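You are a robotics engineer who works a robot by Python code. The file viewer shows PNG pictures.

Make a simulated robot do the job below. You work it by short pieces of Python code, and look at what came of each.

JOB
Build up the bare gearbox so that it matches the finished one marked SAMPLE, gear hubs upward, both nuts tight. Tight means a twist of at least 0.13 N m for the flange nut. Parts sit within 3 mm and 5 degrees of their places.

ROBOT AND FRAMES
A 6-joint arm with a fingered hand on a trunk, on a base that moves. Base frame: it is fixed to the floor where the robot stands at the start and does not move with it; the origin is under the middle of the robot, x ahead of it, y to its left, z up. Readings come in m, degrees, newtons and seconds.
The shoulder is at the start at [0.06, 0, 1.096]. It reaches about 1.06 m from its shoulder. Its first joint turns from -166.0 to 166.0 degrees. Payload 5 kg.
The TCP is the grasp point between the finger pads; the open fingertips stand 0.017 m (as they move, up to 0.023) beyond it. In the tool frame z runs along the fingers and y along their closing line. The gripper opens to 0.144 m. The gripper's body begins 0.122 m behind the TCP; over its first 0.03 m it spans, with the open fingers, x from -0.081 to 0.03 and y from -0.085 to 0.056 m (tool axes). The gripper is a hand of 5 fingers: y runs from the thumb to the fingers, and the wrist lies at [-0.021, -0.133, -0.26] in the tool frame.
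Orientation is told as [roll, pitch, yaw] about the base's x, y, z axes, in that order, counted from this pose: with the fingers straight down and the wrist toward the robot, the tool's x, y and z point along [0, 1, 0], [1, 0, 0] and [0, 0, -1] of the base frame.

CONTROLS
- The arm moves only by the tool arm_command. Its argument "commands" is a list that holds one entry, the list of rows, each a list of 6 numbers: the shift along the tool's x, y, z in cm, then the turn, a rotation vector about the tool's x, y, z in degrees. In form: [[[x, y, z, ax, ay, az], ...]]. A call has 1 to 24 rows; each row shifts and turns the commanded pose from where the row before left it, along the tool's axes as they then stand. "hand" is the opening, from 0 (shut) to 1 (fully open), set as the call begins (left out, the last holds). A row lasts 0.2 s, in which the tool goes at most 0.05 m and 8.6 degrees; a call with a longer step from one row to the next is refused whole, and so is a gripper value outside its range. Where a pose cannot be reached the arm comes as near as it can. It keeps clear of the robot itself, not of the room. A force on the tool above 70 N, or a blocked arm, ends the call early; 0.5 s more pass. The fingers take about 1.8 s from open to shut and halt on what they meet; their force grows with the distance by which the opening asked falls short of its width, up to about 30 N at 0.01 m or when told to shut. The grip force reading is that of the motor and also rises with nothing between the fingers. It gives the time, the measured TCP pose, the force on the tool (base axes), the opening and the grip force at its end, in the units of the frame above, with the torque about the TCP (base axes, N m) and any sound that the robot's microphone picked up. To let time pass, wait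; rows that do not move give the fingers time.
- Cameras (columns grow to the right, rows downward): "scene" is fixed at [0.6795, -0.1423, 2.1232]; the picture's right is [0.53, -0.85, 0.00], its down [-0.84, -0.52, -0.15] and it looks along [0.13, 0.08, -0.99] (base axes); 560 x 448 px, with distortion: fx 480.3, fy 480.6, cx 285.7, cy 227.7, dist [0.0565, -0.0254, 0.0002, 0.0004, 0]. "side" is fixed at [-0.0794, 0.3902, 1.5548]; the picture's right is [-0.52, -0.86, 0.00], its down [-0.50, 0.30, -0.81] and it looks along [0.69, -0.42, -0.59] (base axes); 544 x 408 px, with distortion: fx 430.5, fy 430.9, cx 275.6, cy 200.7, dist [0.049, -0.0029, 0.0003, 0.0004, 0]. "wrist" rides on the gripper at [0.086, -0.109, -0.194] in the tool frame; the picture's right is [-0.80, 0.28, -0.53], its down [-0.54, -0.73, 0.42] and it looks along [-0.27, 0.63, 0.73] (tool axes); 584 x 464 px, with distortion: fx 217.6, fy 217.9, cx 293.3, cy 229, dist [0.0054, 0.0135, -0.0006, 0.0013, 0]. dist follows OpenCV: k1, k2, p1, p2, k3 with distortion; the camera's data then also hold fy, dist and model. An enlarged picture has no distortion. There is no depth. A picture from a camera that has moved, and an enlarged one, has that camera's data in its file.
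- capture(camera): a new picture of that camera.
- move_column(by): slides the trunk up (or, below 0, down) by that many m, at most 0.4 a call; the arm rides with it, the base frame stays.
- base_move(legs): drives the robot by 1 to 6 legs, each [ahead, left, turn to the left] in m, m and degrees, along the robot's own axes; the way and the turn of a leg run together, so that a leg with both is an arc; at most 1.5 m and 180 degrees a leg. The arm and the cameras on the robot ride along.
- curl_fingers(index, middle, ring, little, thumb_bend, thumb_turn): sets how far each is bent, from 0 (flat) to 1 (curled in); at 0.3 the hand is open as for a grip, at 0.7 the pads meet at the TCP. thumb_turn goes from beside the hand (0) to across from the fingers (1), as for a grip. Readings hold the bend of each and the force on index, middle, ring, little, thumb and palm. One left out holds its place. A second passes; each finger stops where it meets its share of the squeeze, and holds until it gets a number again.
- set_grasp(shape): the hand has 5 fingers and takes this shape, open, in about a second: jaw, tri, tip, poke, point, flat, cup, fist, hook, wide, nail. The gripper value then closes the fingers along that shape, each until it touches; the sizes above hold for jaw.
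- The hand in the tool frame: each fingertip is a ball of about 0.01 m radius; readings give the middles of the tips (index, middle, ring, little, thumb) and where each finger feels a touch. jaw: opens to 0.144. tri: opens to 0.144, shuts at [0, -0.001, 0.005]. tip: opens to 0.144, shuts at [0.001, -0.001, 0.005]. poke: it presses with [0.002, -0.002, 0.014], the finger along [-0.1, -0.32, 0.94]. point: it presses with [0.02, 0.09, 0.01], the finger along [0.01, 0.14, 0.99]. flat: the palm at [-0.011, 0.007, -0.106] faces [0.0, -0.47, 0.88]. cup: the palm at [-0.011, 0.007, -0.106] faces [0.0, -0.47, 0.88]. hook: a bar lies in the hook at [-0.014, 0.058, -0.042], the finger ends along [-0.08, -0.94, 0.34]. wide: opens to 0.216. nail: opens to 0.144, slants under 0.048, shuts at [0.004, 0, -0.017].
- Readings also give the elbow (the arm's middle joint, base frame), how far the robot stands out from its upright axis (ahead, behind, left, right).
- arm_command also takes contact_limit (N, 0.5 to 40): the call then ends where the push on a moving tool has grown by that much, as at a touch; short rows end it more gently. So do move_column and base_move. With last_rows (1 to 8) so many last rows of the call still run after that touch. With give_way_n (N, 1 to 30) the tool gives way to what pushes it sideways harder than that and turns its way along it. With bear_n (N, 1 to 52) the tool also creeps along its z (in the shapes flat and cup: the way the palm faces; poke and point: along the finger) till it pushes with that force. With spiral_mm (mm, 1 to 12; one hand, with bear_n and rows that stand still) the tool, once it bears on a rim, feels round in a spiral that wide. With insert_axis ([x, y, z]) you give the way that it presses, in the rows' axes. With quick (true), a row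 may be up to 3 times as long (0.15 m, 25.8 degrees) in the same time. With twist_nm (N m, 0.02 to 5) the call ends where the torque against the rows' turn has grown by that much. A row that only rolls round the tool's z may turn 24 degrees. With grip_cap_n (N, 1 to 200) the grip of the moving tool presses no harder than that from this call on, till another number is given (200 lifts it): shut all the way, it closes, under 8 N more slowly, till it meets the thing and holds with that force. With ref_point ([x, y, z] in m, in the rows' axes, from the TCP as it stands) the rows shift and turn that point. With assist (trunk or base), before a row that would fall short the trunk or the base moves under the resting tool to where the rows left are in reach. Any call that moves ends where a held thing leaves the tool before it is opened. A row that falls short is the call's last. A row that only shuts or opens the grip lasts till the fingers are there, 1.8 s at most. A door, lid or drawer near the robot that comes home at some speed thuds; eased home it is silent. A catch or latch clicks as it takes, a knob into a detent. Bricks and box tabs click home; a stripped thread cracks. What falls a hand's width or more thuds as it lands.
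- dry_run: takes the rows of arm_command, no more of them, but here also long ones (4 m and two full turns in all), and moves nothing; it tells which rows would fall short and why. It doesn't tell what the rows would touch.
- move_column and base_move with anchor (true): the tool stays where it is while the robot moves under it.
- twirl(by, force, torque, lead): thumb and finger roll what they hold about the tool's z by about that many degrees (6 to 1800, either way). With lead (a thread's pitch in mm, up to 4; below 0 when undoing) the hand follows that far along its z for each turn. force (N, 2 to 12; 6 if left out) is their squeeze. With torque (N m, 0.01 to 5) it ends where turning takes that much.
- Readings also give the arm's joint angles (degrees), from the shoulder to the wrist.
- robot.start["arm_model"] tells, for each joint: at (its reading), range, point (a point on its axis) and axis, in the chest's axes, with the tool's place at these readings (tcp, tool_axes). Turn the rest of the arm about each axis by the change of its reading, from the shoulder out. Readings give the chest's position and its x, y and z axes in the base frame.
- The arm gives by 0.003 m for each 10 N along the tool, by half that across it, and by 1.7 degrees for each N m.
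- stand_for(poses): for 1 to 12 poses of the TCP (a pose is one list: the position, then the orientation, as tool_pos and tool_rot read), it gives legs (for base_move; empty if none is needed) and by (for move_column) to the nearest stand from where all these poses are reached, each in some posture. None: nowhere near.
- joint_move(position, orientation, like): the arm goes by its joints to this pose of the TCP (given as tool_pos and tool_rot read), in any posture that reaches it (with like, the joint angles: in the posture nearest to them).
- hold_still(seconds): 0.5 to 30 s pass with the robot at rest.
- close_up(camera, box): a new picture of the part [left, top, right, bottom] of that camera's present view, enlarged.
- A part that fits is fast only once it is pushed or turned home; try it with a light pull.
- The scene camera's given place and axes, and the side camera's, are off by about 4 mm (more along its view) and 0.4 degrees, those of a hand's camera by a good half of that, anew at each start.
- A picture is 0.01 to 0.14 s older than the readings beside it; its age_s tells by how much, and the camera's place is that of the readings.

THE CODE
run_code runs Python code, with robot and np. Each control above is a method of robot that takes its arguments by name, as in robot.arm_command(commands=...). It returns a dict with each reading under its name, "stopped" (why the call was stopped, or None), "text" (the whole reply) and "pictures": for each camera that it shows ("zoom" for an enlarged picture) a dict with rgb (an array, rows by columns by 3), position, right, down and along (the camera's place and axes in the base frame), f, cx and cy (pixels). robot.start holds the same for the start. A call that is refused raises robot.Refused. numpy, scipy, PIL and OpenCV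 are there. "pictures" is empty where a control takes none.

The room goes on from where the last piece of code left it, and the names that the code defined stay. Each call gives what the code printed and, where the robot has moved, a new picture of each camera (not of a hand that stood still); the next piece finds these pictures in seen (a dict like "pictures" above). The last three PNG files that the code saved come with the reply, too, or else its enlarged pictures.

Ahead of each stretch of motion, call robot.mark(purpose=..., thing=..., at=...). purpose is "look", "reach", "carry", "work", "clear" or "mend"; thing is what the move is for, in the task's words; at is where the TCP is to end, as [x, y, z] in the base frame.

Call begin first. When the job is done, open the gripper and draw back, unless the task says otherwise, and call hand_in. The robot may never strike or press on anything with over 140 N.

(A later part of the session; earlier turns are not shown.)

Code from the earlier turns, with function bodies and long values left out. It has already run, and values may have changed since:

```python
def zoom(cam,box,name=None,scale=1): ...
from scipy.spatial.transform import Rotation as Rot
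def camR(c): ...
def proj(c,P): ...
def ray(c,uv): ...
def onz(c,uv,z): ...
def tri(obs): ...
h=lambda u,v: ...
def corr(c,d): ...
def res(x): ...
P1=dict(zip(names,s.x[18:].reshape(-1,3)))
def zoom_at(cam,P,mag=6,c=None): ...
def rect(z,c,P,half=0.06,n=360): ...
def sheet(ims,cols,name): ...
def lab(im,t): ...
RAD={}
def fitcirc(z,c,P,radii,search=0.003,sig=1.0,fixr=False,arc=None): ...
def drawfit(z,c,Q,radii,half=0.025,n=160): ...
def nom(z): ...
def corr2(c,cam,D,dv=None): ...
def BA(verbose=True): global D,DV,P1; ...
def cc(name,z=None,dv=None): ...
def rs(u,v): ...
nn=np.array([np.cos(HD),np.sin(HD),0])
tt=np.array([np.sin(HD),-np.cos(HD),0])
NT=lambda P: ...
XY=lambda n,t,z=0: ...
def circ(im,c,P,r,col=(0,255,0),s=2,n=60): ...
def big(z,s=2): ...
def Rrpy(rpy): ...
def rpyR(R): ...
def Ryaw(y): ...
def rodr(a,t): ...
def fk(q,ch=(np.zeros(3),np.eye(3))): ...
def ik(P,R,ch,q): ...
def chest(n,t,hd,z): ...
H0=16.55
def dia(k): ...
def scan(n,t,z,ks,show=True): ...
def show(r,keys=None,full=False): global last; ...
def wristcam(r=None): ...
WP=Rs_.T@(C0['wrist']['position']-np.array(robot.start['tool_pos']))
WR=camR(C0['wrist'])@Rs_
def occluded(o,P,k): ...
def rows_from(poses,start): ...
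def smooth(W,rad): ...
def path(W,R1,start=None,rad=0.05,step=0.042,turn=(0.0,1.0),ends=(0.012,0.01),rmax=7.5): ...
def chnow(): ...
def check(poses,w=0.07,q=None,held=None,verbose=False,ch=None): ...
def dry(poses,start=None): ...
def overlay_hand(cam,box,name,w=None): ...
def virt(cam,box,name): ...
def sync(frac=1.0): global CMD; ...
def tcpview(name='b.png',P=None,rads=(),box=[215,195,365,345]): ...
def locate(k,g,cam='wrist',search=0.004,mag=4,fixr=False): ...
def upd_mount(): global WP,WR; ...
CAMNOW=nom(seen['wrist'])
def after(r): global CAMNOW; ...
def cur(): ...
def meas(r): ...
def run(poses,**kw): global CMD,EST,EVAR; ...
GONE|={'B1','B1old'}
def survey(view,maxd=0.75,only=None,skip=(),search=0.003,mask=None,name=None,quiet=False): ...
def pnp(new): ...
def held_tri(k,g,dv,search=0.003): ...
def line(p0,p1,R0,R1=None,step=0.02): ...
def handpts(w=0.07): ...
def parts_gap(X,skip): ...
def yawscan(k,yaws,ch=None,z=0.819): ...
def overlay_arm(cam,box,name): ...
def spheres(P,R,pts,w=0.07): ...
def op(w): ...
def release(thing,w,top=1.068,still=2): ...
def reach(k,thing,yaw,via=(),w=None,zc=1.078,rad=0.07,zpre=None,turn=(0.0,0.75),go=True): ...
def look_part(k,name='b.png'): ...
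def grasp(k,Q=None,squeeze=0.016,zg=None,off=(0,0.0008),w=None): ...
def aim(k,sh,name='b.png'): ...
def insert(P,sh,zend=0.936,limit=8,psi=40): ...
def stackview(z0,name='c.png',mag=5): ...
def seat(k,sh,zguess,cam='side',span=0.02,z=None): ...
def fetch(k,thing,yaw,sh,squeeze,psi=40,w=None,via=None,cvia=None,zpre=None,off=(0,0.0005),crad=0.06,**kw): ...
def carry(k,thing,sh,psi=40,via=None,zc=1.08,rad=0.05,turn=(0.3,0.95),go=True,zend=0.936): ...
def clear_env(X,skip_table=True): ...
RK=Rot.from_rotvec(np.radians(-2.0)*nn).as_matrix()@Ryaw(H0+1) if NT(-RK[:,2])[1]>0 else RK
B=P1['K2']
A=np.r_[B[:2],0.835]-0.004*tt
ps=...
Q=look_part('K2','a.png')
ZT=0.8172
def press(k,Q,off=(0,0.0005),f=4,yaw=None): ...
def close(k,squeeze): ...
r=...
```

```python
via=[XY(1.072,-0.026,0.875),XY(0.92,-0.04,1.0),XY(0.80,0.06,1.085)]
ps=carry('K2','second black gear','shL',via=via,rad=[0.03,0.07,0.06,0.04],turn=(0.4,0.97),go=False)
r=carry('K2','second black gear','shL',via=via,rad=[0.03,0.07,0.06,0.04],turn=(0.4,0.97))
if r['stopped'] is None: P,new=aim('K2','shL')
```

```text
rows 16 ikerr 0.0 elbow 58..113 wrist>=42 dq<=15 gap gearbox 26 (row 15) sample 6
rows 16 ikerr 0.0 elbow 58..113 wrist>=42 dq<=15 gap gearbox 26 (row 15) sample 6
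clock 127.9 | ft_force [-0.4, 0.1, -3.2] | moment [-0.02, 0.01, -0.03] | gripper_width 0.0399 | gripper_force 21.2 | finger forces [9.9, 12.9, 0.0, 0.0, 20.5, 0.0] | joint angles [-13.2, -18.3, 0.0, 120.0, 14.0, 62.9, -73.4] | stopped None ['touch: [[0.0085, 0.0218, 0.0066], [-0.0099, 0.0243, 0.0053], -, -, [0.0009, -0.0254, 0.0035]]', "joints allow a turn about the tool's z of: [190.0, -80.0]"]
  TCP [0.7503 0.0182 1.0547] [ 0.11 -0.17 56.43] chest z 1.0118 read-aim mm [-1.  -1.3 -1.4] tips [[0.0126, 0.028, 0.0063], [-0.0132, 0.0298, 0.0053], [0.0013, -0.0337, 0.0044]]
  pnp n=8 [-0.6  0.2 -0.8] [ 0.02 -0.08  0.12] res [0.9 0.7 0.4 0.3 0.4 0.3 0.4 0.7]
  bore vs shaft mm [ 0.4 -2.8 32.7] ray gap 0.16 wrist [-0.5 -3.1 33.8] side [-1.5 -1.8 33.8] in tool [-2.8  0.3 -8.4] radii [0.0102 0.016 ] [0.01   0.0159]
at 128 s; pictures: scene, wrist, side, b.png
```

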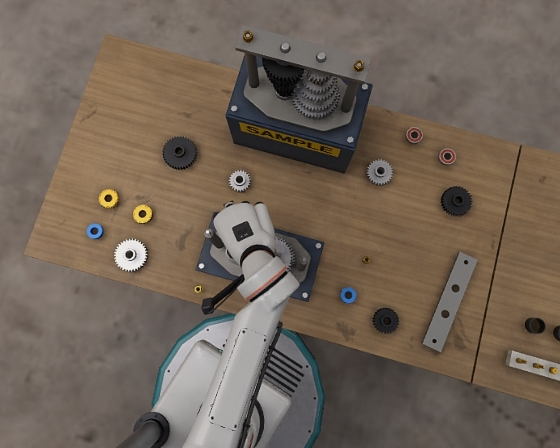

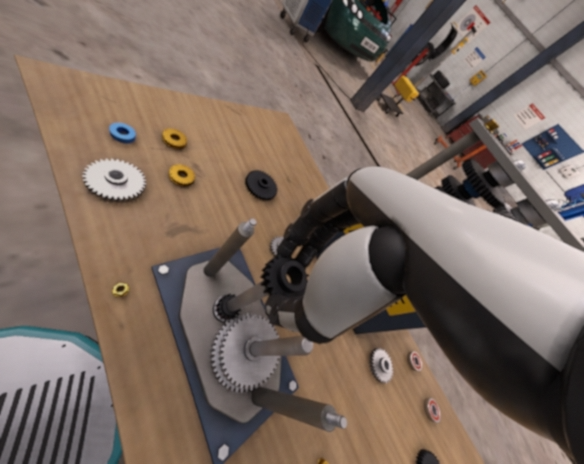

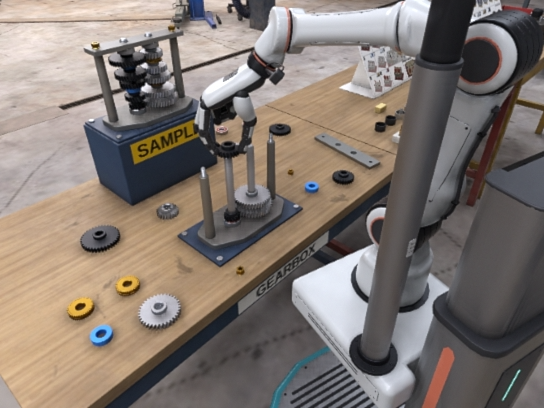

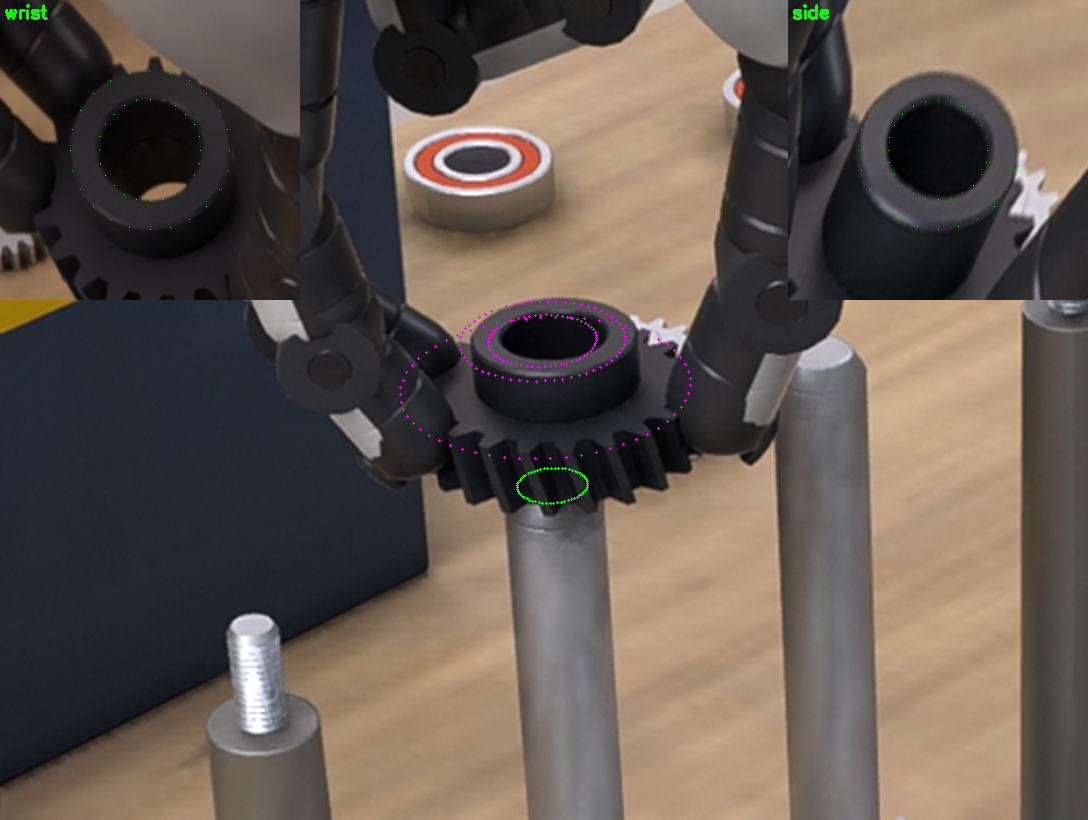

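```python
r=insert(P,'shL',zend=0.932)
if r['stopped'] is None:
    release('second black gear',0.064); stackview(0.88); seat('K2','shL',0.8911,span=0.008)
for k in['U2','U1','Y2','Y1','S3']: yawscan(k,[20,35,45,56] if k!='U2' else [20,35,45,56,65])
```

```text
clock 133.4 | ft_force [0.0, 3.0, -1.7] | moment [0.02, 0.02, -0.01] | gripper_width 0.0392 | gripper_force 21.0 | finger forces [11.4, 13.4, 0.0, 0.1, 19.2, 0.0] | joint angles [-13.7, -12.2, 0.0, 132.6, 29.7, 44.5, -82.5] | stopped None ['touch: [[0.0089, 0.0206, 0.0065], [-0.0087, 0.0242, 0.0057], -, -, [0.001, -0.0259, 0.0042]]', "joints allow a turn about the tool's z of: [10.0, -90.0]"]
  TCP [0.7499 0.0208 0.9311] [ 0.03 -0.01 56.48] chest z 1.0118 read-aim mm [-0.  -0.1 -1.4] tips [[0.0123, 0.0268, 0.007], [-0.0132, 0.0298, 0.0053], [-0.0006, -0.0347, 0.0043]]
clock 137.1 | ft_force [0.4, -0.5, -0.4] | moment [0.01, -0.01, -0.01] | gripper_width 0.0641 | gripper_force 0.1 | finger forces [0.0, 0.1, 0.1, 0.0, 0.0, 0.0] | joint angles [-13.6, -18.3, 0.0, 118.1, 12.4, 64.6, -72.2] | stopped None ["joints allow a turn about the tool's z of: [180.0, -80.0]"]
  TCP [0.7504 0.0204 1.0672] [-0.01 -0.04 56.49] chest z 1.0118 read-aim mm [ 0.8 -0.6 -1.3] tips [[0.0119, 0.0411, 0.0062], [-0.0128, 0.0426, 0.006], [-0.0002, -0.0436, 0.0039]]
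  seat K2 top at 0.8915 expected 0.8911 score 7.1 median 4.9
U2 az -12 
   yaw   20: elbow 136 w  33 q5   55 q7 -110 gearbox  99 sample 263 parts  37
   yaw   35: elbow 131 w  46 q5   46 q7 -121 gearbox  89 sample 257 parts  42
   yaw   45: elbow 127 w  53 q5   39 q7 -128 gearbox  79 sample 257 parts  47
   yaw   56: elbow 122 w  61 q5   32 q7 -136 gearbox  71 sample 259 parts  40
   yaw   65: elbow 118 w  68 q5   26 q7 -142 gearbox  66 sample 264 parts  35
U1 az 70 
   yaw   20: elbow 104 w  48 q5  -64 q7   84 gearbox 246 sample 368 parts  13
   yaw   35: elbow 109 w  34 q5  -62 q7   76 gearbox 244 sample 363 parts  13
   yaw   45: elbow 111 w  25 q5  -58 q7   67 gearbox 236 sample 363 parts  17
   yaw   56: elbow 112 w  16 q5  -44 q7   47 gearbox 215 sample 365 parts  23
Y2 az 57 
   yaw   20: elbow 113 w  35 q5  -64 q7   80 gearbox 132 sample 242 parts  13
   yaw   35: elbow 116 w  22 q5  -59 q7   67 gearbox 120 sample 234 parts  15
   yaw   45: elbow 117 w  14 q5  -44 q7   47 gearbox 107 sample 232 parts  19
   yaw   56: elbow 117 w   9 q5    0 q7   -6 gearbox  83 sample 233 parts  26
Y1 az 63 
   yaw   20: elbow  94 w  44 q5  -59 q7   73 gearbox 234 sample 291 parts  20
   yaw   35: elbow  98 w  31 q5  -53 q7   61 gearbox 209 sample 289 parts  25
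   yaw   45: elbow 100 w  23 q5  -43 q7   46 gearbox 191 sample 290 parts  31
   yaw   56: elbow 100 w  17 q5  -20 q7   16 gearbox 172 sample 295 parts  38
S3 az 66 
   yaw   20: elbow 126 w  41 q5  -69 q7   93 gearbox 141 sample 329 parts  13
   yaw   35: elbow 130 w  28 q5  -70 q7   86 gearbox 147 sample 337 parts  12
   yaw   45: elbow 132 w  18 q5  -68 q7   78 gearbox 146 sample 333 parts  17
   yaw   56: elbow 132 w   8 q5  -51 q7   54 gearbox 138 sample 331 parts  27
at 137 s; pictures: scene, wrist, side, c.png
```

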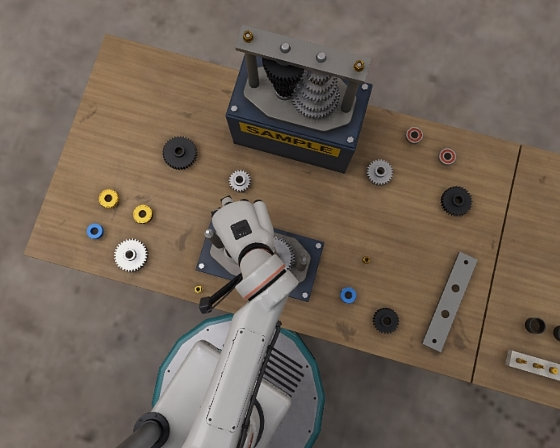

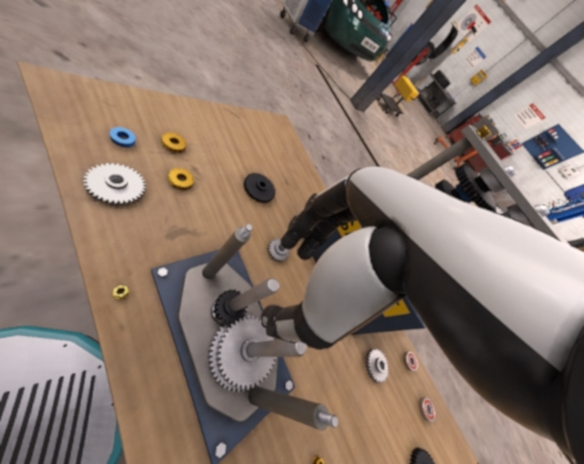

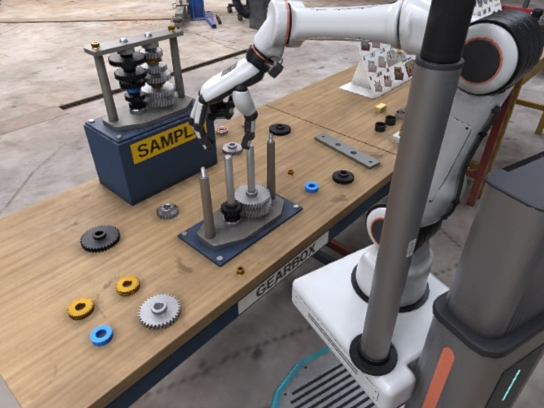

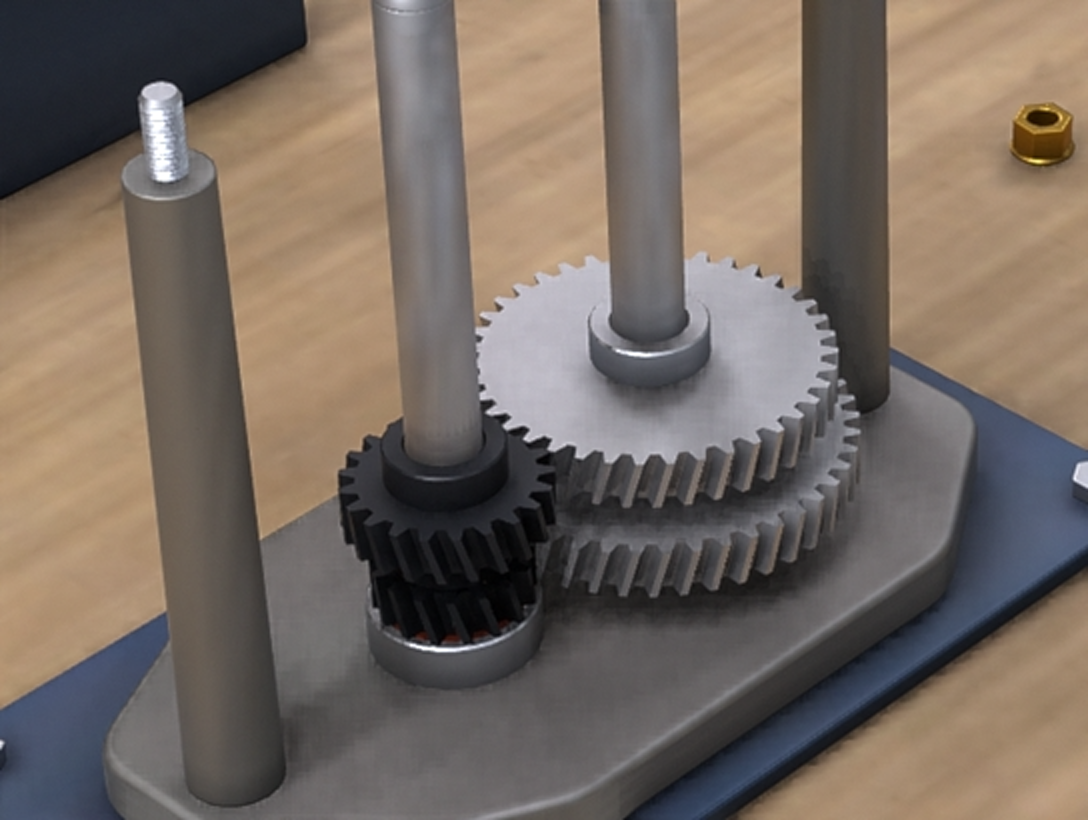

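```python
def fetch(k,thing,yaw,sh,squeeze,psi=40,w=None,via=None,cvia=None,zpre=0.835,off=(0,0.0005),crad=0.06,cturn=(0.3,0.95),zend=0.932,wmin=0.02,**kw):
    r=reach(k,thing,yaw,w=w,via=via or (),zpre=zpre,**kw)
    if r['stopped']: return None
    Q=look_part(k,'a.png')
    Qs,rr,sc,_,_,_=locate(k,P1[k],search=0.003)
    if np.linalg.norm(Q-P1[k])>0.003 or np.abs(np.array(rr)-RAD[k]).max()>0.0009 or sc<2.0*len(rr):
        print('PART NOT WHERE EXPECTED'); return None
    r=press(k,Q,off=off)
    if r['stopped'] or cur()[0][2]>0.8192: print('NOT ON THE BENCH'); return None
    r=close(k,squeeze)
    if r['gripper_force']<10 or r['gripper_width']<dia(k)-wmin or np.linalg.norm(r['moment'])>0.2: print('GRIP DOUBTFUL'); return None
    r=carry(k,thing,sh,psi=psi,via=cvia,rad=crad,turn=cturn,zend=zend)
    if r['stopped']: return None
    return aim(k,sh)[0]
P=fetch('Y2','brass ring',36,'shR',0.022,w=0.068)
```

```text
rows 15 ikerr 0.1 elbow 102..118 wrist>=23 dq<=13 gap gearbox 25 (row 0) sample 229
clock 141.2 | ft_force [0.2, 0.2, 0.6] | moment [-0.02, 0.02, -0.01] | gripper_width 0.0676 | gripper_force 0.1 | finger forces [0.0, 0.0, 0.0, 0.0, 0.0, 0.0] | joint angles [-61.1, 15.6, 0.0, 116.4, -54.4, 23.1, 61.0] | stopped None ["joints allow a turn about the tool's z of: [200.0, 0.0]"]
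  TCP [0.6862 0.321  0.8346] [-0.28 -0.03 36.39] chest z 1.0113 read-aim mm [-1.3  0.6 -0.4] tips [[0.0119, 0.0446, 0.0054], [-0.012, 0.0438, 0.0056], [0.0004, -0.0467, 0.0037]]
  part Y2 seen at [0.6865 0.3217 0.8159] off map [-1.   1.3] radii [0.0105] score 2.7 | in tool (cam) [ 0.4  0.5 18.1] (est) [-1.1  0.6 18.7]
clock 142.9 | ft_force [-0.1, -1.1, 4.1] | moment [0.02, 0.01, 0.01] | gripper_width 0.0682 | gripper_force 0.1 | finger forces [1.9, 0.1, 0.1, 0.0, 2.7, 0.1] | joint angles [-60.7, 17.4, 0.0, 116.9, -58.3, 20.6, 66.6] | stopped None ['mean force: [0.04, -0.38, 2.81]', 'touch: [[0.0177, 0.0457, 0.0172], -, -, -, [0.0049, -0.0515, 0.0174]]', "joints allow a turn about the tool's z of: [200.0, -10.0]"]
  TCP [0.6874 0.3208 0.8176] [ 0.35 -0.11 36.34] chest z 1.0114 read-aim mm [ 0.9  0.2 -7.1] tips [[0.0119, 0.0446, 0.0054], [-0.012, 0.0438, 0.0056], [0.0004, -0.0467, 0.0037]]
clock 144.0 | ft_force [0.9, -0.2, 2.8] | moment [0.05, -0.03, -0.05] | gripper_width 0.0433 | gripper_force 30.3 | finger forces [14.3, 10.8, 0.0, 0.1, 24.2, 0.0] | joint angles [-60.7, 17.3, 0.0, 117.1, -58.6, 20.6, 66.9] | stopped None ['mean force: [-0.51, -0.43, 3.63]', 'touch: [[0.0102, 0.0254, 0.0079], [-0.0102, 0.0232, 0.005], -, -, [0.0007, -0.0261, 0.0039]]', "joints allow a turn about the tool's z of: [200.0, -10.0]"]
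  TCP [0.6874 0.3205 0.8176] [ 0.35 -0.14 36.33] chest z 1.0112 read-aim mm [-0.  -0.3 -0. ] tips [[0.0126, 0.0299, 0.0064], [-0.0123, 0.0301, 0.0048], [0.0006, -0.0338, 0.0033]]
rows 17 ikerr 0.1 elbow 101..117 wrist>=21 dq<=13 gap gearbox 24 (row 16) sample 229
clock 148.9 | ft_force [0.4, -0.1, -2.4] | moment [0.0, -0.03, -0.01] | gripper_width 0.0397 | gripper_force 27.5 | finger forces [16.2, 15.1, 0.0, 0.0, 25.5, 0.1] | joint angles [-1.4, -16.2, 0.0, 117.8, 14.9, 70.7, -87.1] | stopped None ['touch: [[0.0091, 0.024, 0.0062], [-0.0102, 0.0225, 0.0052], -, -, [0.0008, -0.0246, 0.0039]]', "joints allow a turn about the tool's z of: [200.0, -70.0]"]
  TCP [ 0.7709 -0.0515  1.0576] [ 0.01  0.17 56.36] chest z 1.0106 read-aim mm [-1.8  0.9  1.7] tips [[0.0126, 0.0299, 0.0064], [-0.0123, 0.0301, 0.0048], [-0.001, -0.0329, 0.0039]]
  pnp n=8 [ 0.3 -0.2 -0.6] [ 0.01 -0.04  0.03] res [0.6 0.4 0.5 0.4 0.2 0.3 0.5 0.4]
  bore vs shaft mm [-1.9  0.8 24.6] ray gap 0.09 wrist [-2.6  0.6 25.6] side [-3.4  1.6 25.6] in tool [-0.6  0.7  2.6] radii [0.0103] [0.0103]
at 149 s; pictures: scene, wrist, side, a.png, b.png
```

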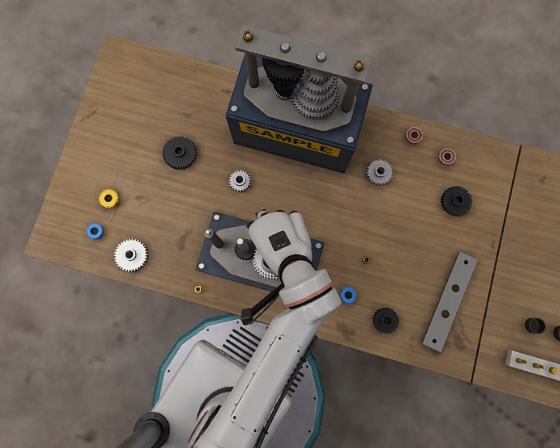

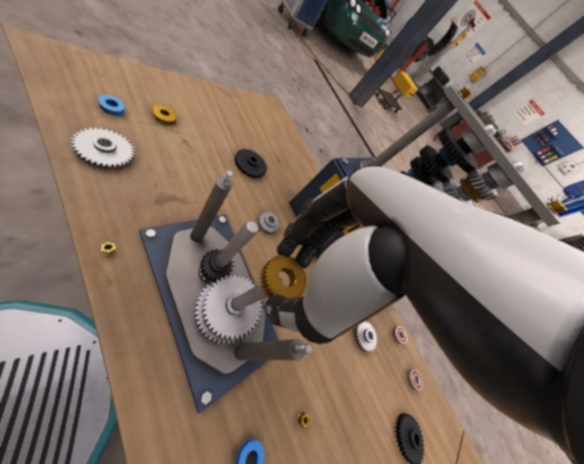

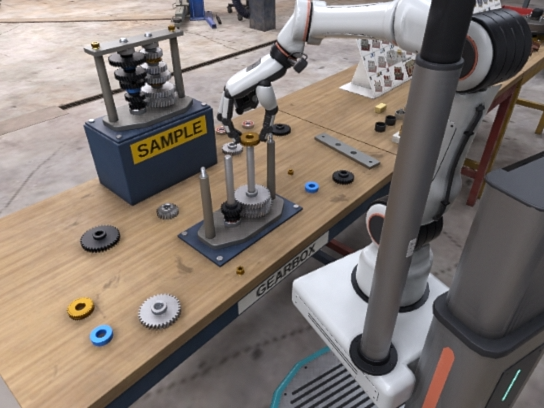

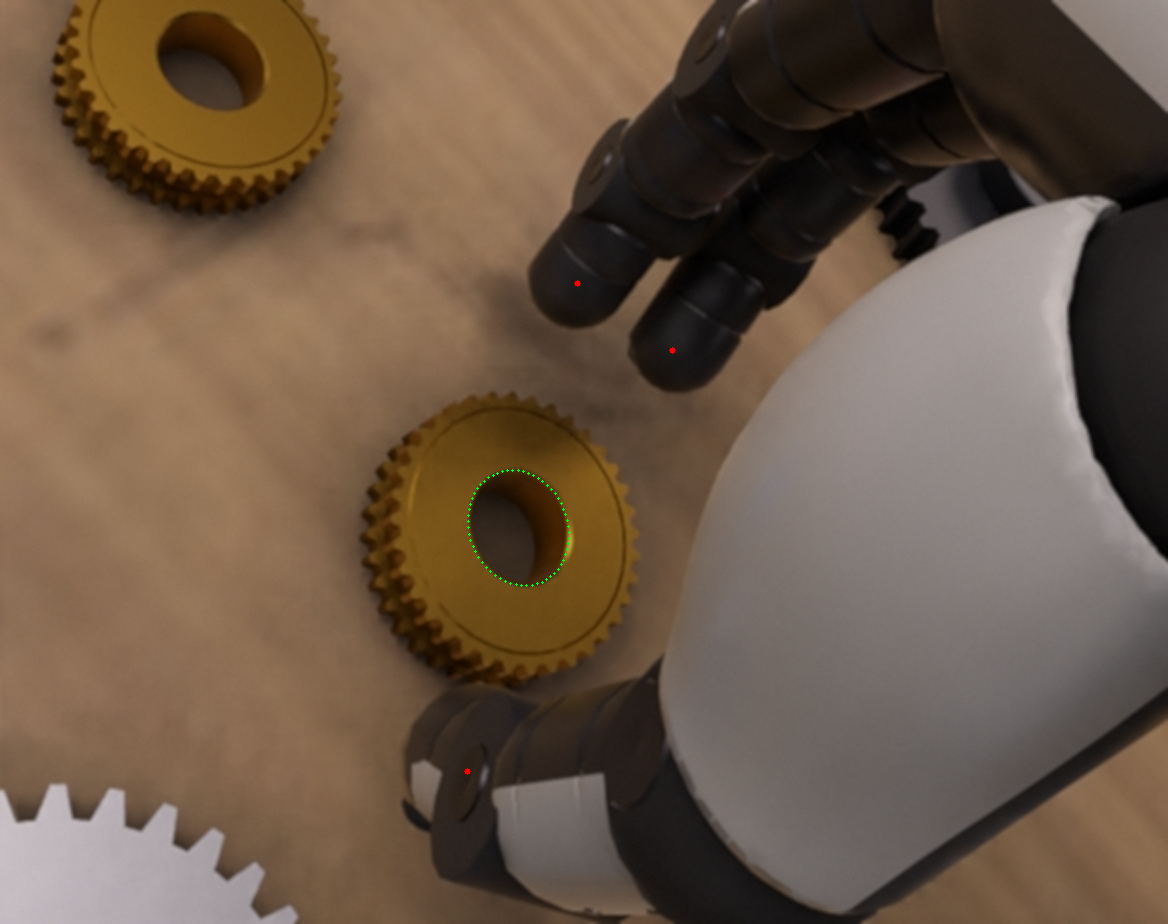

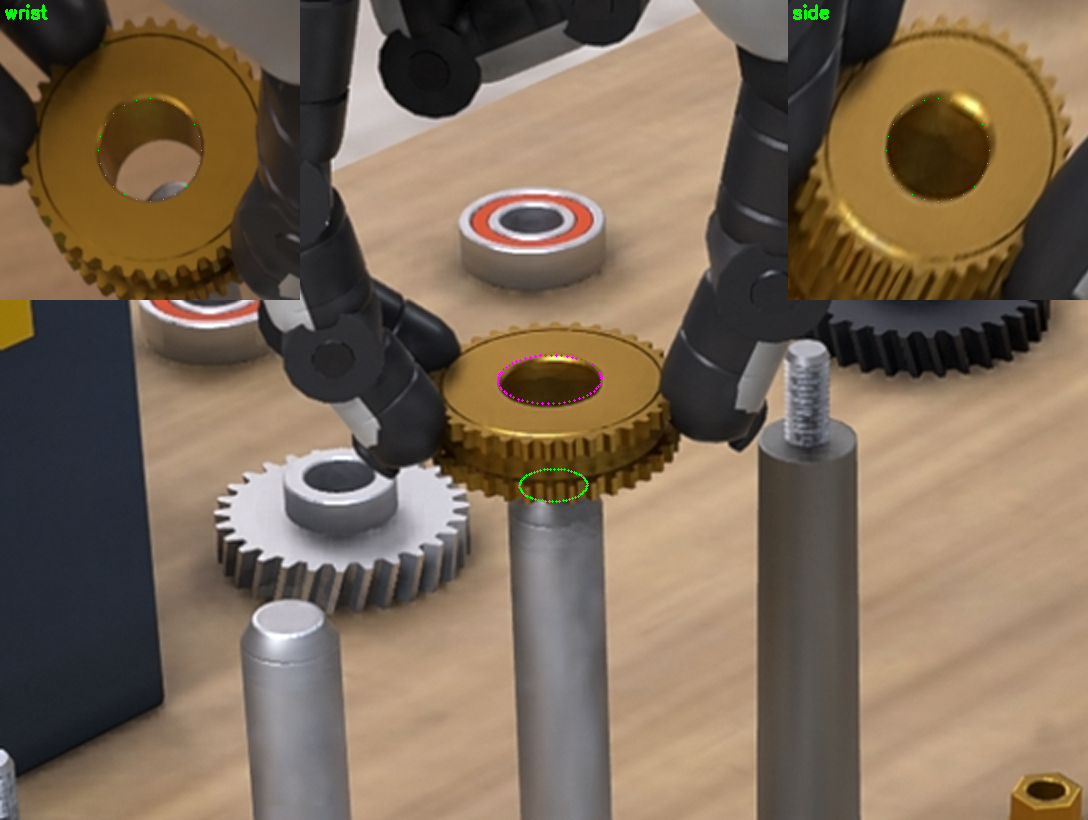

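```python
r=insert(P,'shR',zend=0.932); P=None
if r['stopped'] is None:
    release('brass ring',0.060); stackview(0.89); seat('Y2','shR',0.905,span=0.006)
    dry(reach('U2','blue collar',45,w=0.06,zpre=0.82,go=False))
    P=fetch('U2','blue collar',45,'shL',0.019,w=0.059)
```

```text
clock 154.7 | ft_force [-1.6, 1.0, -1.5] | moment [-0.02, 0.06, -0.04] | gripper_width 0.0398 | gripper_force 28.0 | finger forces [15.4, 15.0, 0.1, 0.0, 26.5, 0.0] | joint angles [-1.1, -9.9, 0.0, 130.4, 29.7, 53.0, -96.8] | stopped None ['touch: [[0.0094, 0.024, 0.0055], [-0.01, 0.0229, 0.0044], -, -, [-0.0002, -0.0245, 0.0044]]', "joints allow a turn about the tool's z of: [20.0, -80.0]"]
  TCP [ 0.7734 -0.0525  0.9312] [ 0.09  0.11 56.37] chest z 1.0106 read-aim mm [ 0.9 -0.4 -1.2] tips [[0.0132, 0.0293, 0.0063], [-0.0116, 0.0306, 0.0047], [-0.001, -0.0329, 0.0039]]
clock 157.6 | ft_force [0.6, -0.9, 0.5] | moment [0.01, 0.02, 0.0] | gripper_width 0.0606 | gripper_force 0.0 | finger forces [0.0, 0.1, 0.0, 0.1, 0.0, 0.1] | joint angles [-1.0, -16.2, 0.0, 116.3, 14.1, 72.4, -87.7] | stopped None ["joints allow a turn about the tool's z of: [190.0, -70.0]"]
  TCP [ 0.7724 -0.0529  1.0672] [-0.08  0.06 56.61] chest z 1.0106 read-aim mm [-1.5 -0.6 -1.2] tips [[0.0119, 0.0399, 0.0057], [-0.0131, 0.0402, 0.0046], [0.0002, -0.0418, 0.0043]]
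  seat Y2 top at 0.905 expected 0.905 score 4.8 median 3.3
rows 13 ikerr 0.0 elbow 108..127 wrist>=54 dq<=6 gap gearbox 22 (row 0) sample 242
every row is in reach
fingertips at the last pose, as now bent (base frame): [[0.821, -0.237, 0.814], [0.838, -0.255, 0.815], [0.818, -0.306, 0.898], [0.83, -0.319, 0.908], [0.771, -0.304, 0.816]]
rows 13 ikerr 0.0 elbow 109..127 wrist>=56 dq<=6 gap gearbox 22 (row 0) sample 242
clock 160.5 | ft_force [-0.5, -0.6, -0.3] | moment [-0.02, 0.03, 0.01] | gripper_width 0.0606 | gripper_force 0.0 | finger forces [0.0, 0.0, 0.1, 0.1, 0.1, 0.1] | joint angles [29.6, 8.2, 0.0, 126.4, 36.8, 55.8, -126.2] | stopped None ["joints allow a turn about the tool's z of: [40.0, -60.0]"]
  TCP [ 0.8016 -0.2749  0.8353] [ 0.27  0.04 45.09] chest z 1.0108 read-aim mm [ 1.8 -0.6  0.4] tips [[0.0119, 0.0399, 0.0057], [-0.0131, 0.0402, 0.0046], [0.0002, -0.0418, 0.0043]]
  part U2 seen at [ 0.8011 -0.2747  0.8159] off map [ 1.2 -0.3] radii [0.0103 0.0209] score 6.3 | in tool (cam) [ 0.5 -0.6 20.1] (est) [ 1.4 -0.8 19.5]
clock 162.3 | ft_force [-0.6, 0.1, 2.9] | moment [0.09, 0.02, 0.03] | gripper_width 0.0606 | gripper_force 0.0 | finger forces [2.5, 0.0, 0.0, 0.0, 1.0, 0.0] | joint angles [29.6, 9.8, 0.0, 127.5, 39.8, 53.5, -128.8] | stopped None ['mean force: [-0.53, 0.12, 1.9]', 'touch: [[0.0182, 0.0407, 0.0168], -, -, -, [0.0044, -0.0465, 0.017]]', "joints allow a turn about the tool's z of: [50.0, -60.0]"]
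  TCP [ 0.8003 -0.2749  0.8174] [-0.08 -0.02 45.09] chest z 1.0108 read-aim mm [ 0.3  0.1 -7.3] tips [[0.0119, 0.0399, 0.0057], [-0.0131, 0.0402, 0.0046], [0.0002, -0.0418, 0.0043]]
clock 163.4 | ft_force [1.3, 1.8, 3.2] | moment [0.08, -0.05, -0.03] | gripper_width 0.0337 | gripper_force 29.9 | finger forces [14.5, 10.5, 0.0, 0.0, 21.6, 0.0] | joint angles [29.6, 9.8, 0.0, 127.5, 39.9, 53.3, -128.8] | stopped None ['mean force: [0.06, 0.08, 4.16]', 'touch: [[0.0102, 0.0198, 0.008], [-0.0081, 0.02, 0.0052], -, -, [0.0003, -0.0207, 0.0034]]', "joints allow a turn about the tool's z of: [50.0, -60.0]"]
  TCP [ 0.8004 -0.2746  0.8179] [-0.2   0.09 45.01] chest z 1.0107 read-aim mm [0.1 0.4 0.5] tips [[0.0132, 0.024, 0.0065], [-0.0131, 0.0263, 0.0055], [-0.0007, -0.0276, 0.0042]]
rows 15 ikerr 0.1 elbow 109..127 wrist>=54 dq<=6 gap gearbox 24 (row 14) sample 249
clock 167.5 | ft_force [0.1, 0.5, 0.1] | moment [0.0, -0.01, 0.04] | gripper_width 0.0299 | gripper_force 24.0 | finger forces [11.4, 11.4, 0.1, 0.0, 22.5, 0.0] | joint angles [-13.6, -18.3, 0.0, 119.7, 13.4, 62.7, -72.7] | stopped None ['touch: [[0.0087, 0.0183, 0.0061], [-0.0092, 0.0184, 0.0047], -, -, [-0.0002, -0.019, 0.0045]]', "joints allow a turn about the tool's z of: [190.0, -80.0]"]
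  TCP [0.7493 0.0201 1.0551] [-0.17  0.07 56.54] chest z 1.0109 read-aim mm [-2.1  0.7 -0.9] tips [[0.0132, 0.024, 0.0065], [-0.0127, 0.0246, 0.0048], [-0.0014, -0.0275, 0.0038]]
  pnp n=8 [ 1.2 -0.2 -0. ] [-0.01 -0.04 -0.1 ] res [0.9 0.2 0.6 0.2 0.7 0.3 0.7 0.6]
  bore vs shaft mm [-1.4  0.6 22.8] ray gap 0.03 wrist [-1.4  0.7 22.7] side [-1.2  0.6 22.7] in tool [-1.2  1.1  1.9] radii [0.0102 0.0207] [0.0102 0.0206]
at 168 s; pictures: scene, wrist, side, c.png, a.png, b.png
```

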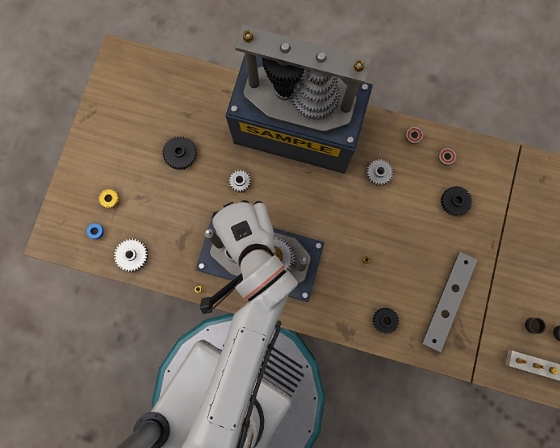

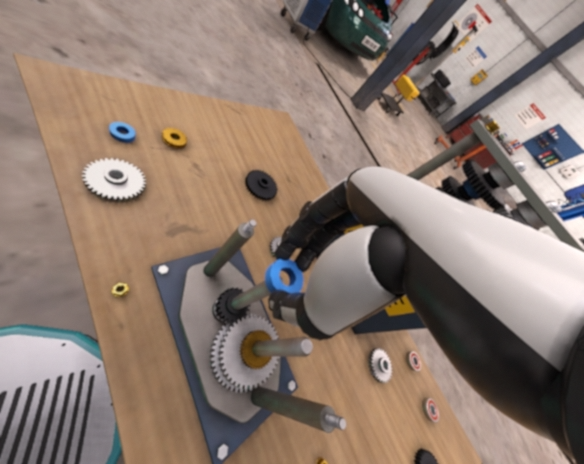

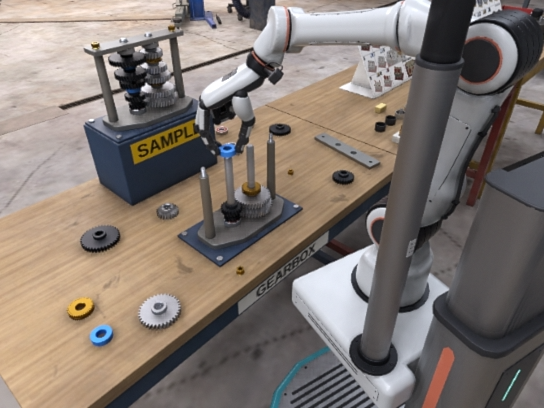

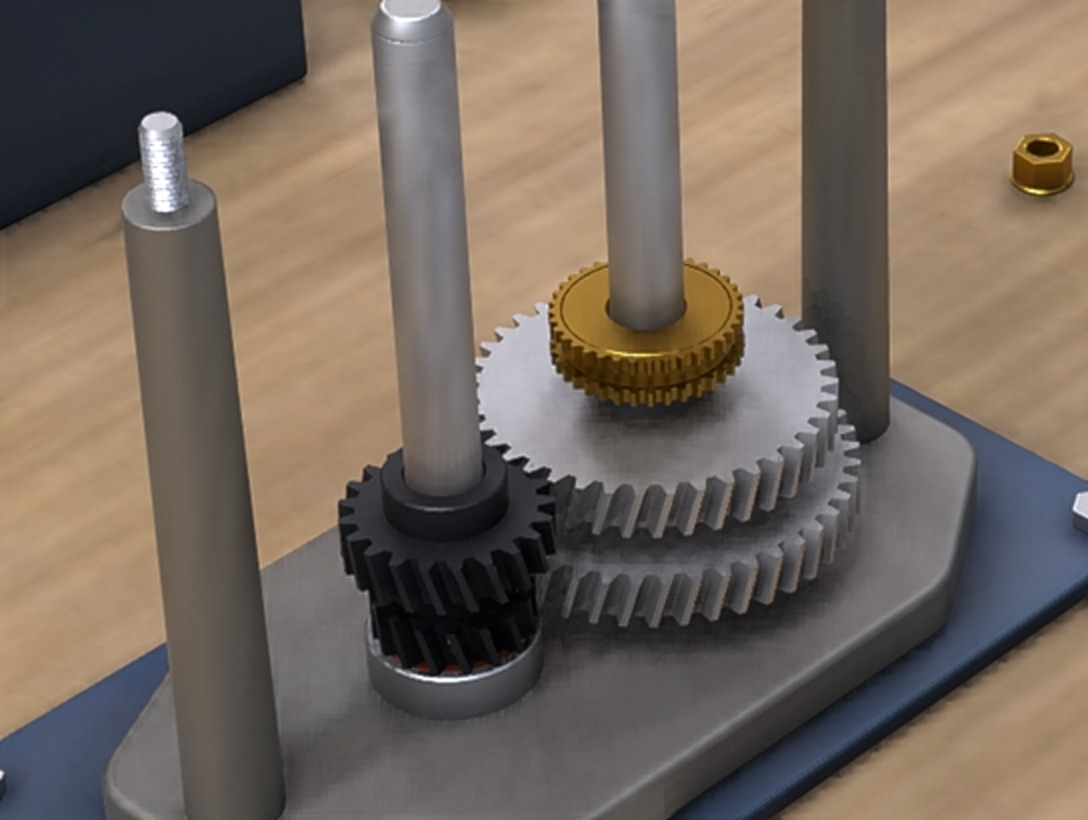

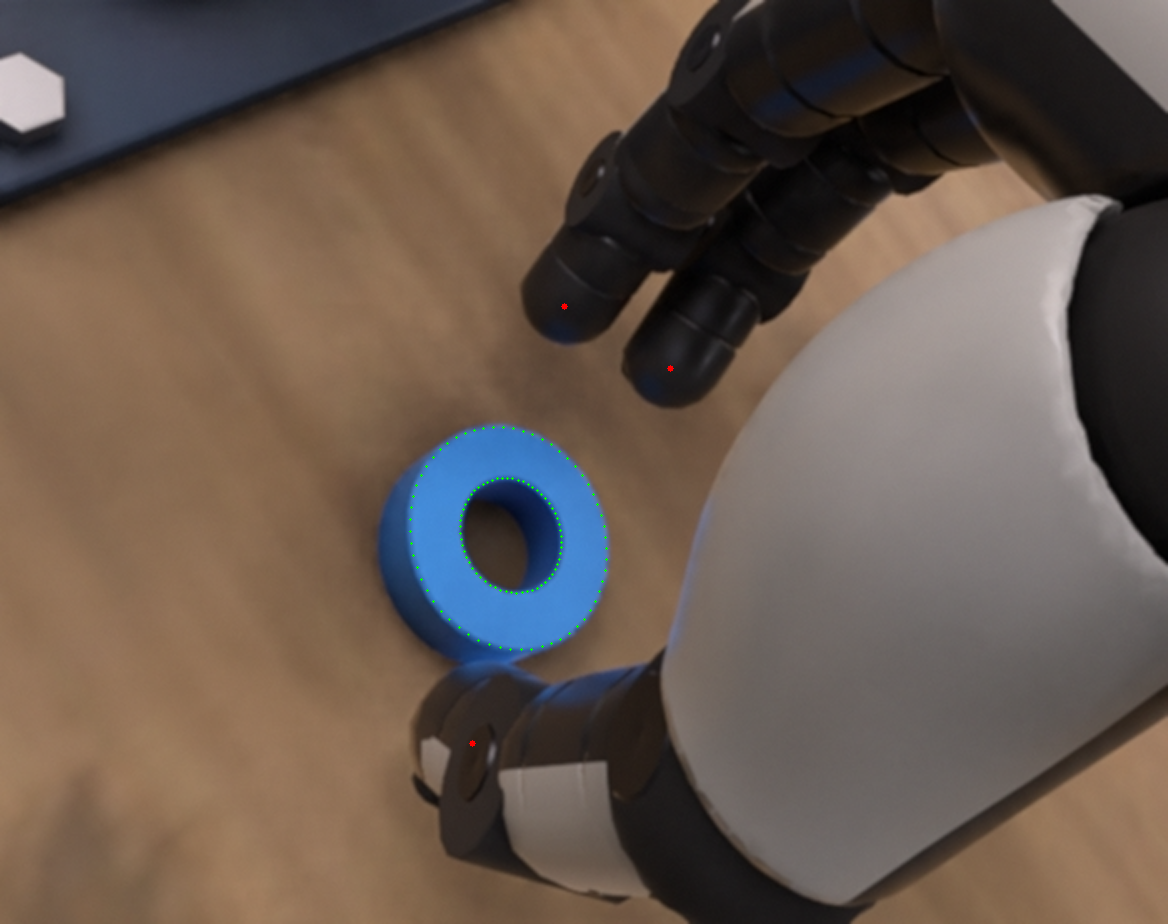

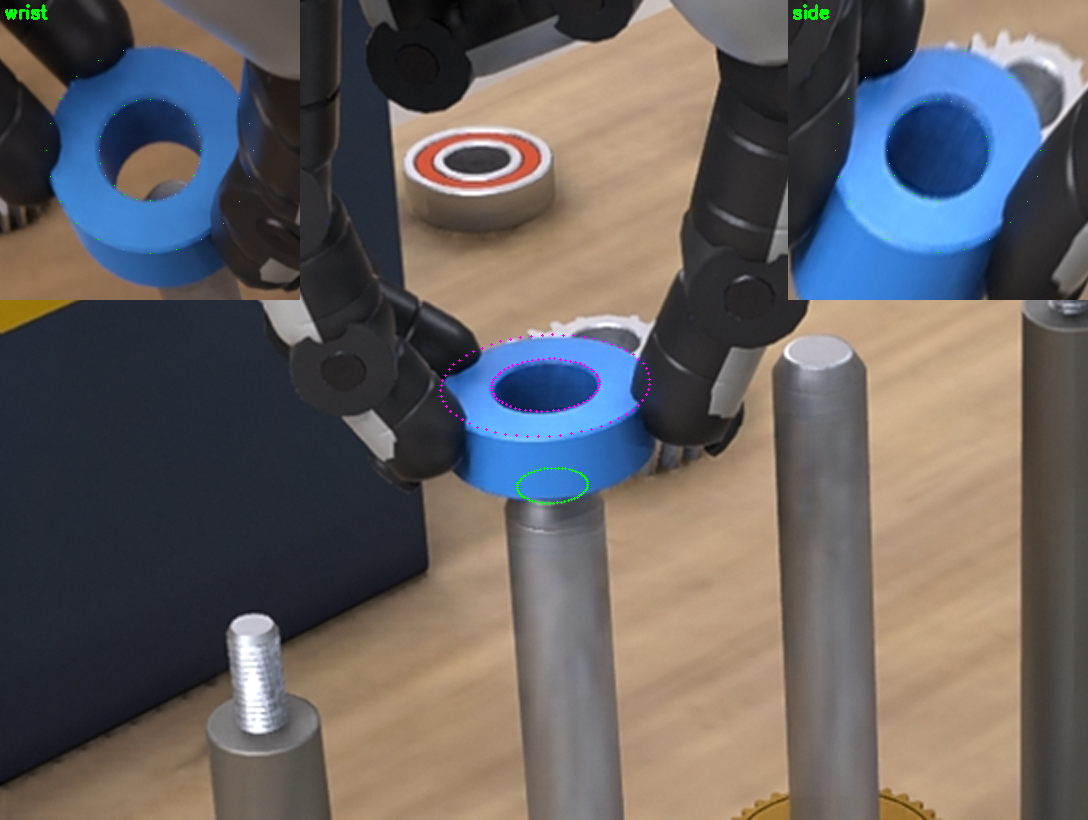

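```python
r=insert(P,'shL',zend=0.932); P=None
if r['stopped'] is None:
    release('blue collar',0.052); stackview(0.90); seat('U2','shL',0.905,span=0.006)
    dry(reach('S3','middle silver gear',36,w=0.105,zpre=0.82,go=False))
    P=fetch('S3','middle silver gear',36,'shR',0.026,w=0.105,off=(0,0))
```

```text
clock 173.0 | ft_force [1.9, -1.2, -1.0] | moment [0.0, -0.05, 0.04] | gripper_width 0.0311 | gripper_force 26.9 | finger forces [16.3, 15.8, 0.1, 0.1, 24.8, 0.0] | joint angles [-13.6, -12.3, 0.0, 132.6, 29.7, 44.5, -82.6] | stopped None ['touch: [[0.0081, 0.0178, 0.0058], [-0.0083, 0.0192, 0.0043], -, -, [-0.0001, -0.0196, 0.0041]]', "joints allow a turn about the tool's z of: [10.0, -90.0]"]
  TCP [0.751  0.0199 0.9318] [-0.06 -0.01 56.44] chest z 1.0109 read-aim mm [ 0.4  0.6 -0.3] tips [[0.012, 0.0242, 0.0047], [-0.0128, 0.0243, 0.0051], [-0.0001, -0.0283, 0.0039]]
clock 175.7 | ft_force [-0.6, 0.4, 0.2] | moment [-0.03, 0.05, 0.04] | gripper_width 0.0547 | gripper_force 0.2 | finger forces [0.0, 0.0, 0.0, 0.0, 0.0, 0.0] | joint angles [-13.5, -18.5, 0.0, 118.2, 12.4, 64.5, -72.3] | stopped None ["joints allow a turn about the tool's z of: [180.0, -80.0]"]
  TCP [0.7503 0.0196 1.0681] [-0.2  -0.06 56.38] chest z 1.0109 read-aim mm [-1.  -0.4  0.1] tips [[0.0129, 0.0351, 0.0047], [-0.0131, 0.0359, 0.0049], [-0.0003, -0.0384, 0.0039]]
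  seat U2 top at 0.9052 expected 0.905 score 10.4 median 4.4
rows 15 ikerr 0.1 elbow 115..131 wrist>=27 dq<=15 gap gearbox 26 (row 0) sample 235
every row is in reach
fingertips at the last pose, as now bent (base frame): [[0.598, 0.314, 0.817], [0.613, 0.294, 0.817], [0.589, 0.247, 0.9], [0.597, 0.233, 0.909], [0.545, 0.26, 0.817]]
rows 15 ikerr 0.1 elbow 114..130 wrist>=29 dq<=15 gap gearbox 26 (row 0) sample 235
clock 179.2 | ft_force [0.2, -0.3, 0.4] | moment [0.02, 0.03, -0.04] | gripper_width 0.1048 | gripper_force 0.1 | finger forces [0.0, 0.1, 0.1, 0.1, 0.1, 0.1] | joint angles [-72.5, 4.6, 0.0, 130.5, -66.0, 28.1, 79.8] | stopped None ["joints allow a turn about the tool's z of: [190.0, -10.0]"]
  TCP [0.5759 0.2838 0.8367] [ 0.37 -0.18 36.34] chest z 1.011 read-aim mm [-1.8  1.3  1.8] tips [[0.0119, 0.0627, 0.0063], [-0.0118, 0.0629, 0.0051], [0.0006, -0.0646, 0.0043]]
  part S3 seen at [0.5771 0.283  0.8268] off map [-0.5  0.5] radii [0.0105 0.0163] score 5.1 | in tool (cam) [-1.5  1.  10.6] (est) [-2.1  0.6  9.9]
clock 180.9 | ft_force [-1.7, -0.4, 4.0] | moment [0.12, -0.21, 0.0] | gripper_width 0.1049 | gripper_force 0.2 | finger forces [0.1, 3.6, 0.0, 0.1, 0.0, 0.1] | joint angles [-72.6, 7.3, 0.0, 130.9, -71.6, 27.1, 86.1] | stopped None ['mean force: [0.07, 0.03, 2.4]', 'touch: [-, [-0.0161, 0.0632, 0.0171], -, -, -]', "joints allow a turn about the tool's z of: [190.0, -20.0]"]
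  TCP [0.5779 0.2837 0.8171] [-0.23 -0.14 36.42] chest z 1.0111 read-aim mm [ 0.3  0.8 -7.6] tips [[0.0119, 0.0627, 0.0063], [-0.0118, 0.0629, 0.0051], [0.0006, -0.0646, 0.0043]]
clock 182.4 | ft_force [0.2, 0.2, 1.6] | moment [0.12, -0.11, -0.01] | gripper_width 0.0714 | gripper_force 28.5 | finger forces [17.6, 13.3, 0.0, 0.0, 29.2, 0.1] | joint angles [-72.5, 7.2, 0.0, 130.9, -71.1, 26.9, 85.8] | stopped None ['mean force: [0.61, -0.07, 2.32]', 'touch: [[0.0112, 0.0416, 0.0077], [-0.0124, 0.0404, 0.0051], -, -, [-0.0014, -0.041, 0.0036]]', "joints allow a turn about the tool's z of: [190.0, -20.0]"]
  TCP [0.5769 0.2833 0.8164] [-0.02 -0.05 36.36] chest z 1.011 read-aim mm [-1.  -0.4 -0.7] tips [[0.0117, 0.0476, 0.0053], [-0.0128, 0.0489, 0.0046], [-0.0005, -0.0491, 0.0037]]
rows 17 ikerr 0.1 elbow 113..131 wrist>=27 dq<=15 gap gearbox 24 (row 16) sample 246
clock 186.9 | ft_force [-0.2, -0.3, -5.9] | moment [-0.03, 0.02, 0.0] | gripper_width 0.0707 | gripper_force 23.5 | finger forces [13.0, 9.9, 0.0, 0.0, 22.2, 0.0] | joint angles [-1.2, -15.8, 0.0, 117.4, 15.0, 70.9, -87.5] | stopped None ['touch: [[0.0112, 0.0393, 0.0059], [-0.0102, 0.0401, 0.0065], -, -, [-0.0015, -0.0415, 0.0047]]', "joints allow a turn about the tool's z of: [200.0, -70.0]"]
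  TCP [ 0.7733 -0.0525  1.0567] [ 0.08  0.22 56.5 ] chest z 1.01 read-aim mm [ 0.7 -0.3  0.8] tips [[0.0126, 0.046, 0.006], [-0.0127, 0.0472, 0.0064], [-0.0005, -0.0491, 0.0037]]
  pnp n=8 [ 0.3  0.6 -0.6] [0.05 0.05 0.04] res [0.4 1.3 0.9 1.1 0.4 0.8 0.4 0.3]
  bore vs shaft mm [ 0.4  0.  34.8] ray gap 0.2 wrist [-0.9 -0.3 36.9] side [-3.3  1.9 36.9] in tool [-0.3  0.8 -8.4] radii [0.0102 0.0159] [0.0101 0.0166]
at 187 s; pictures: scene, wrist, side, c.png, a.png, b.png
```

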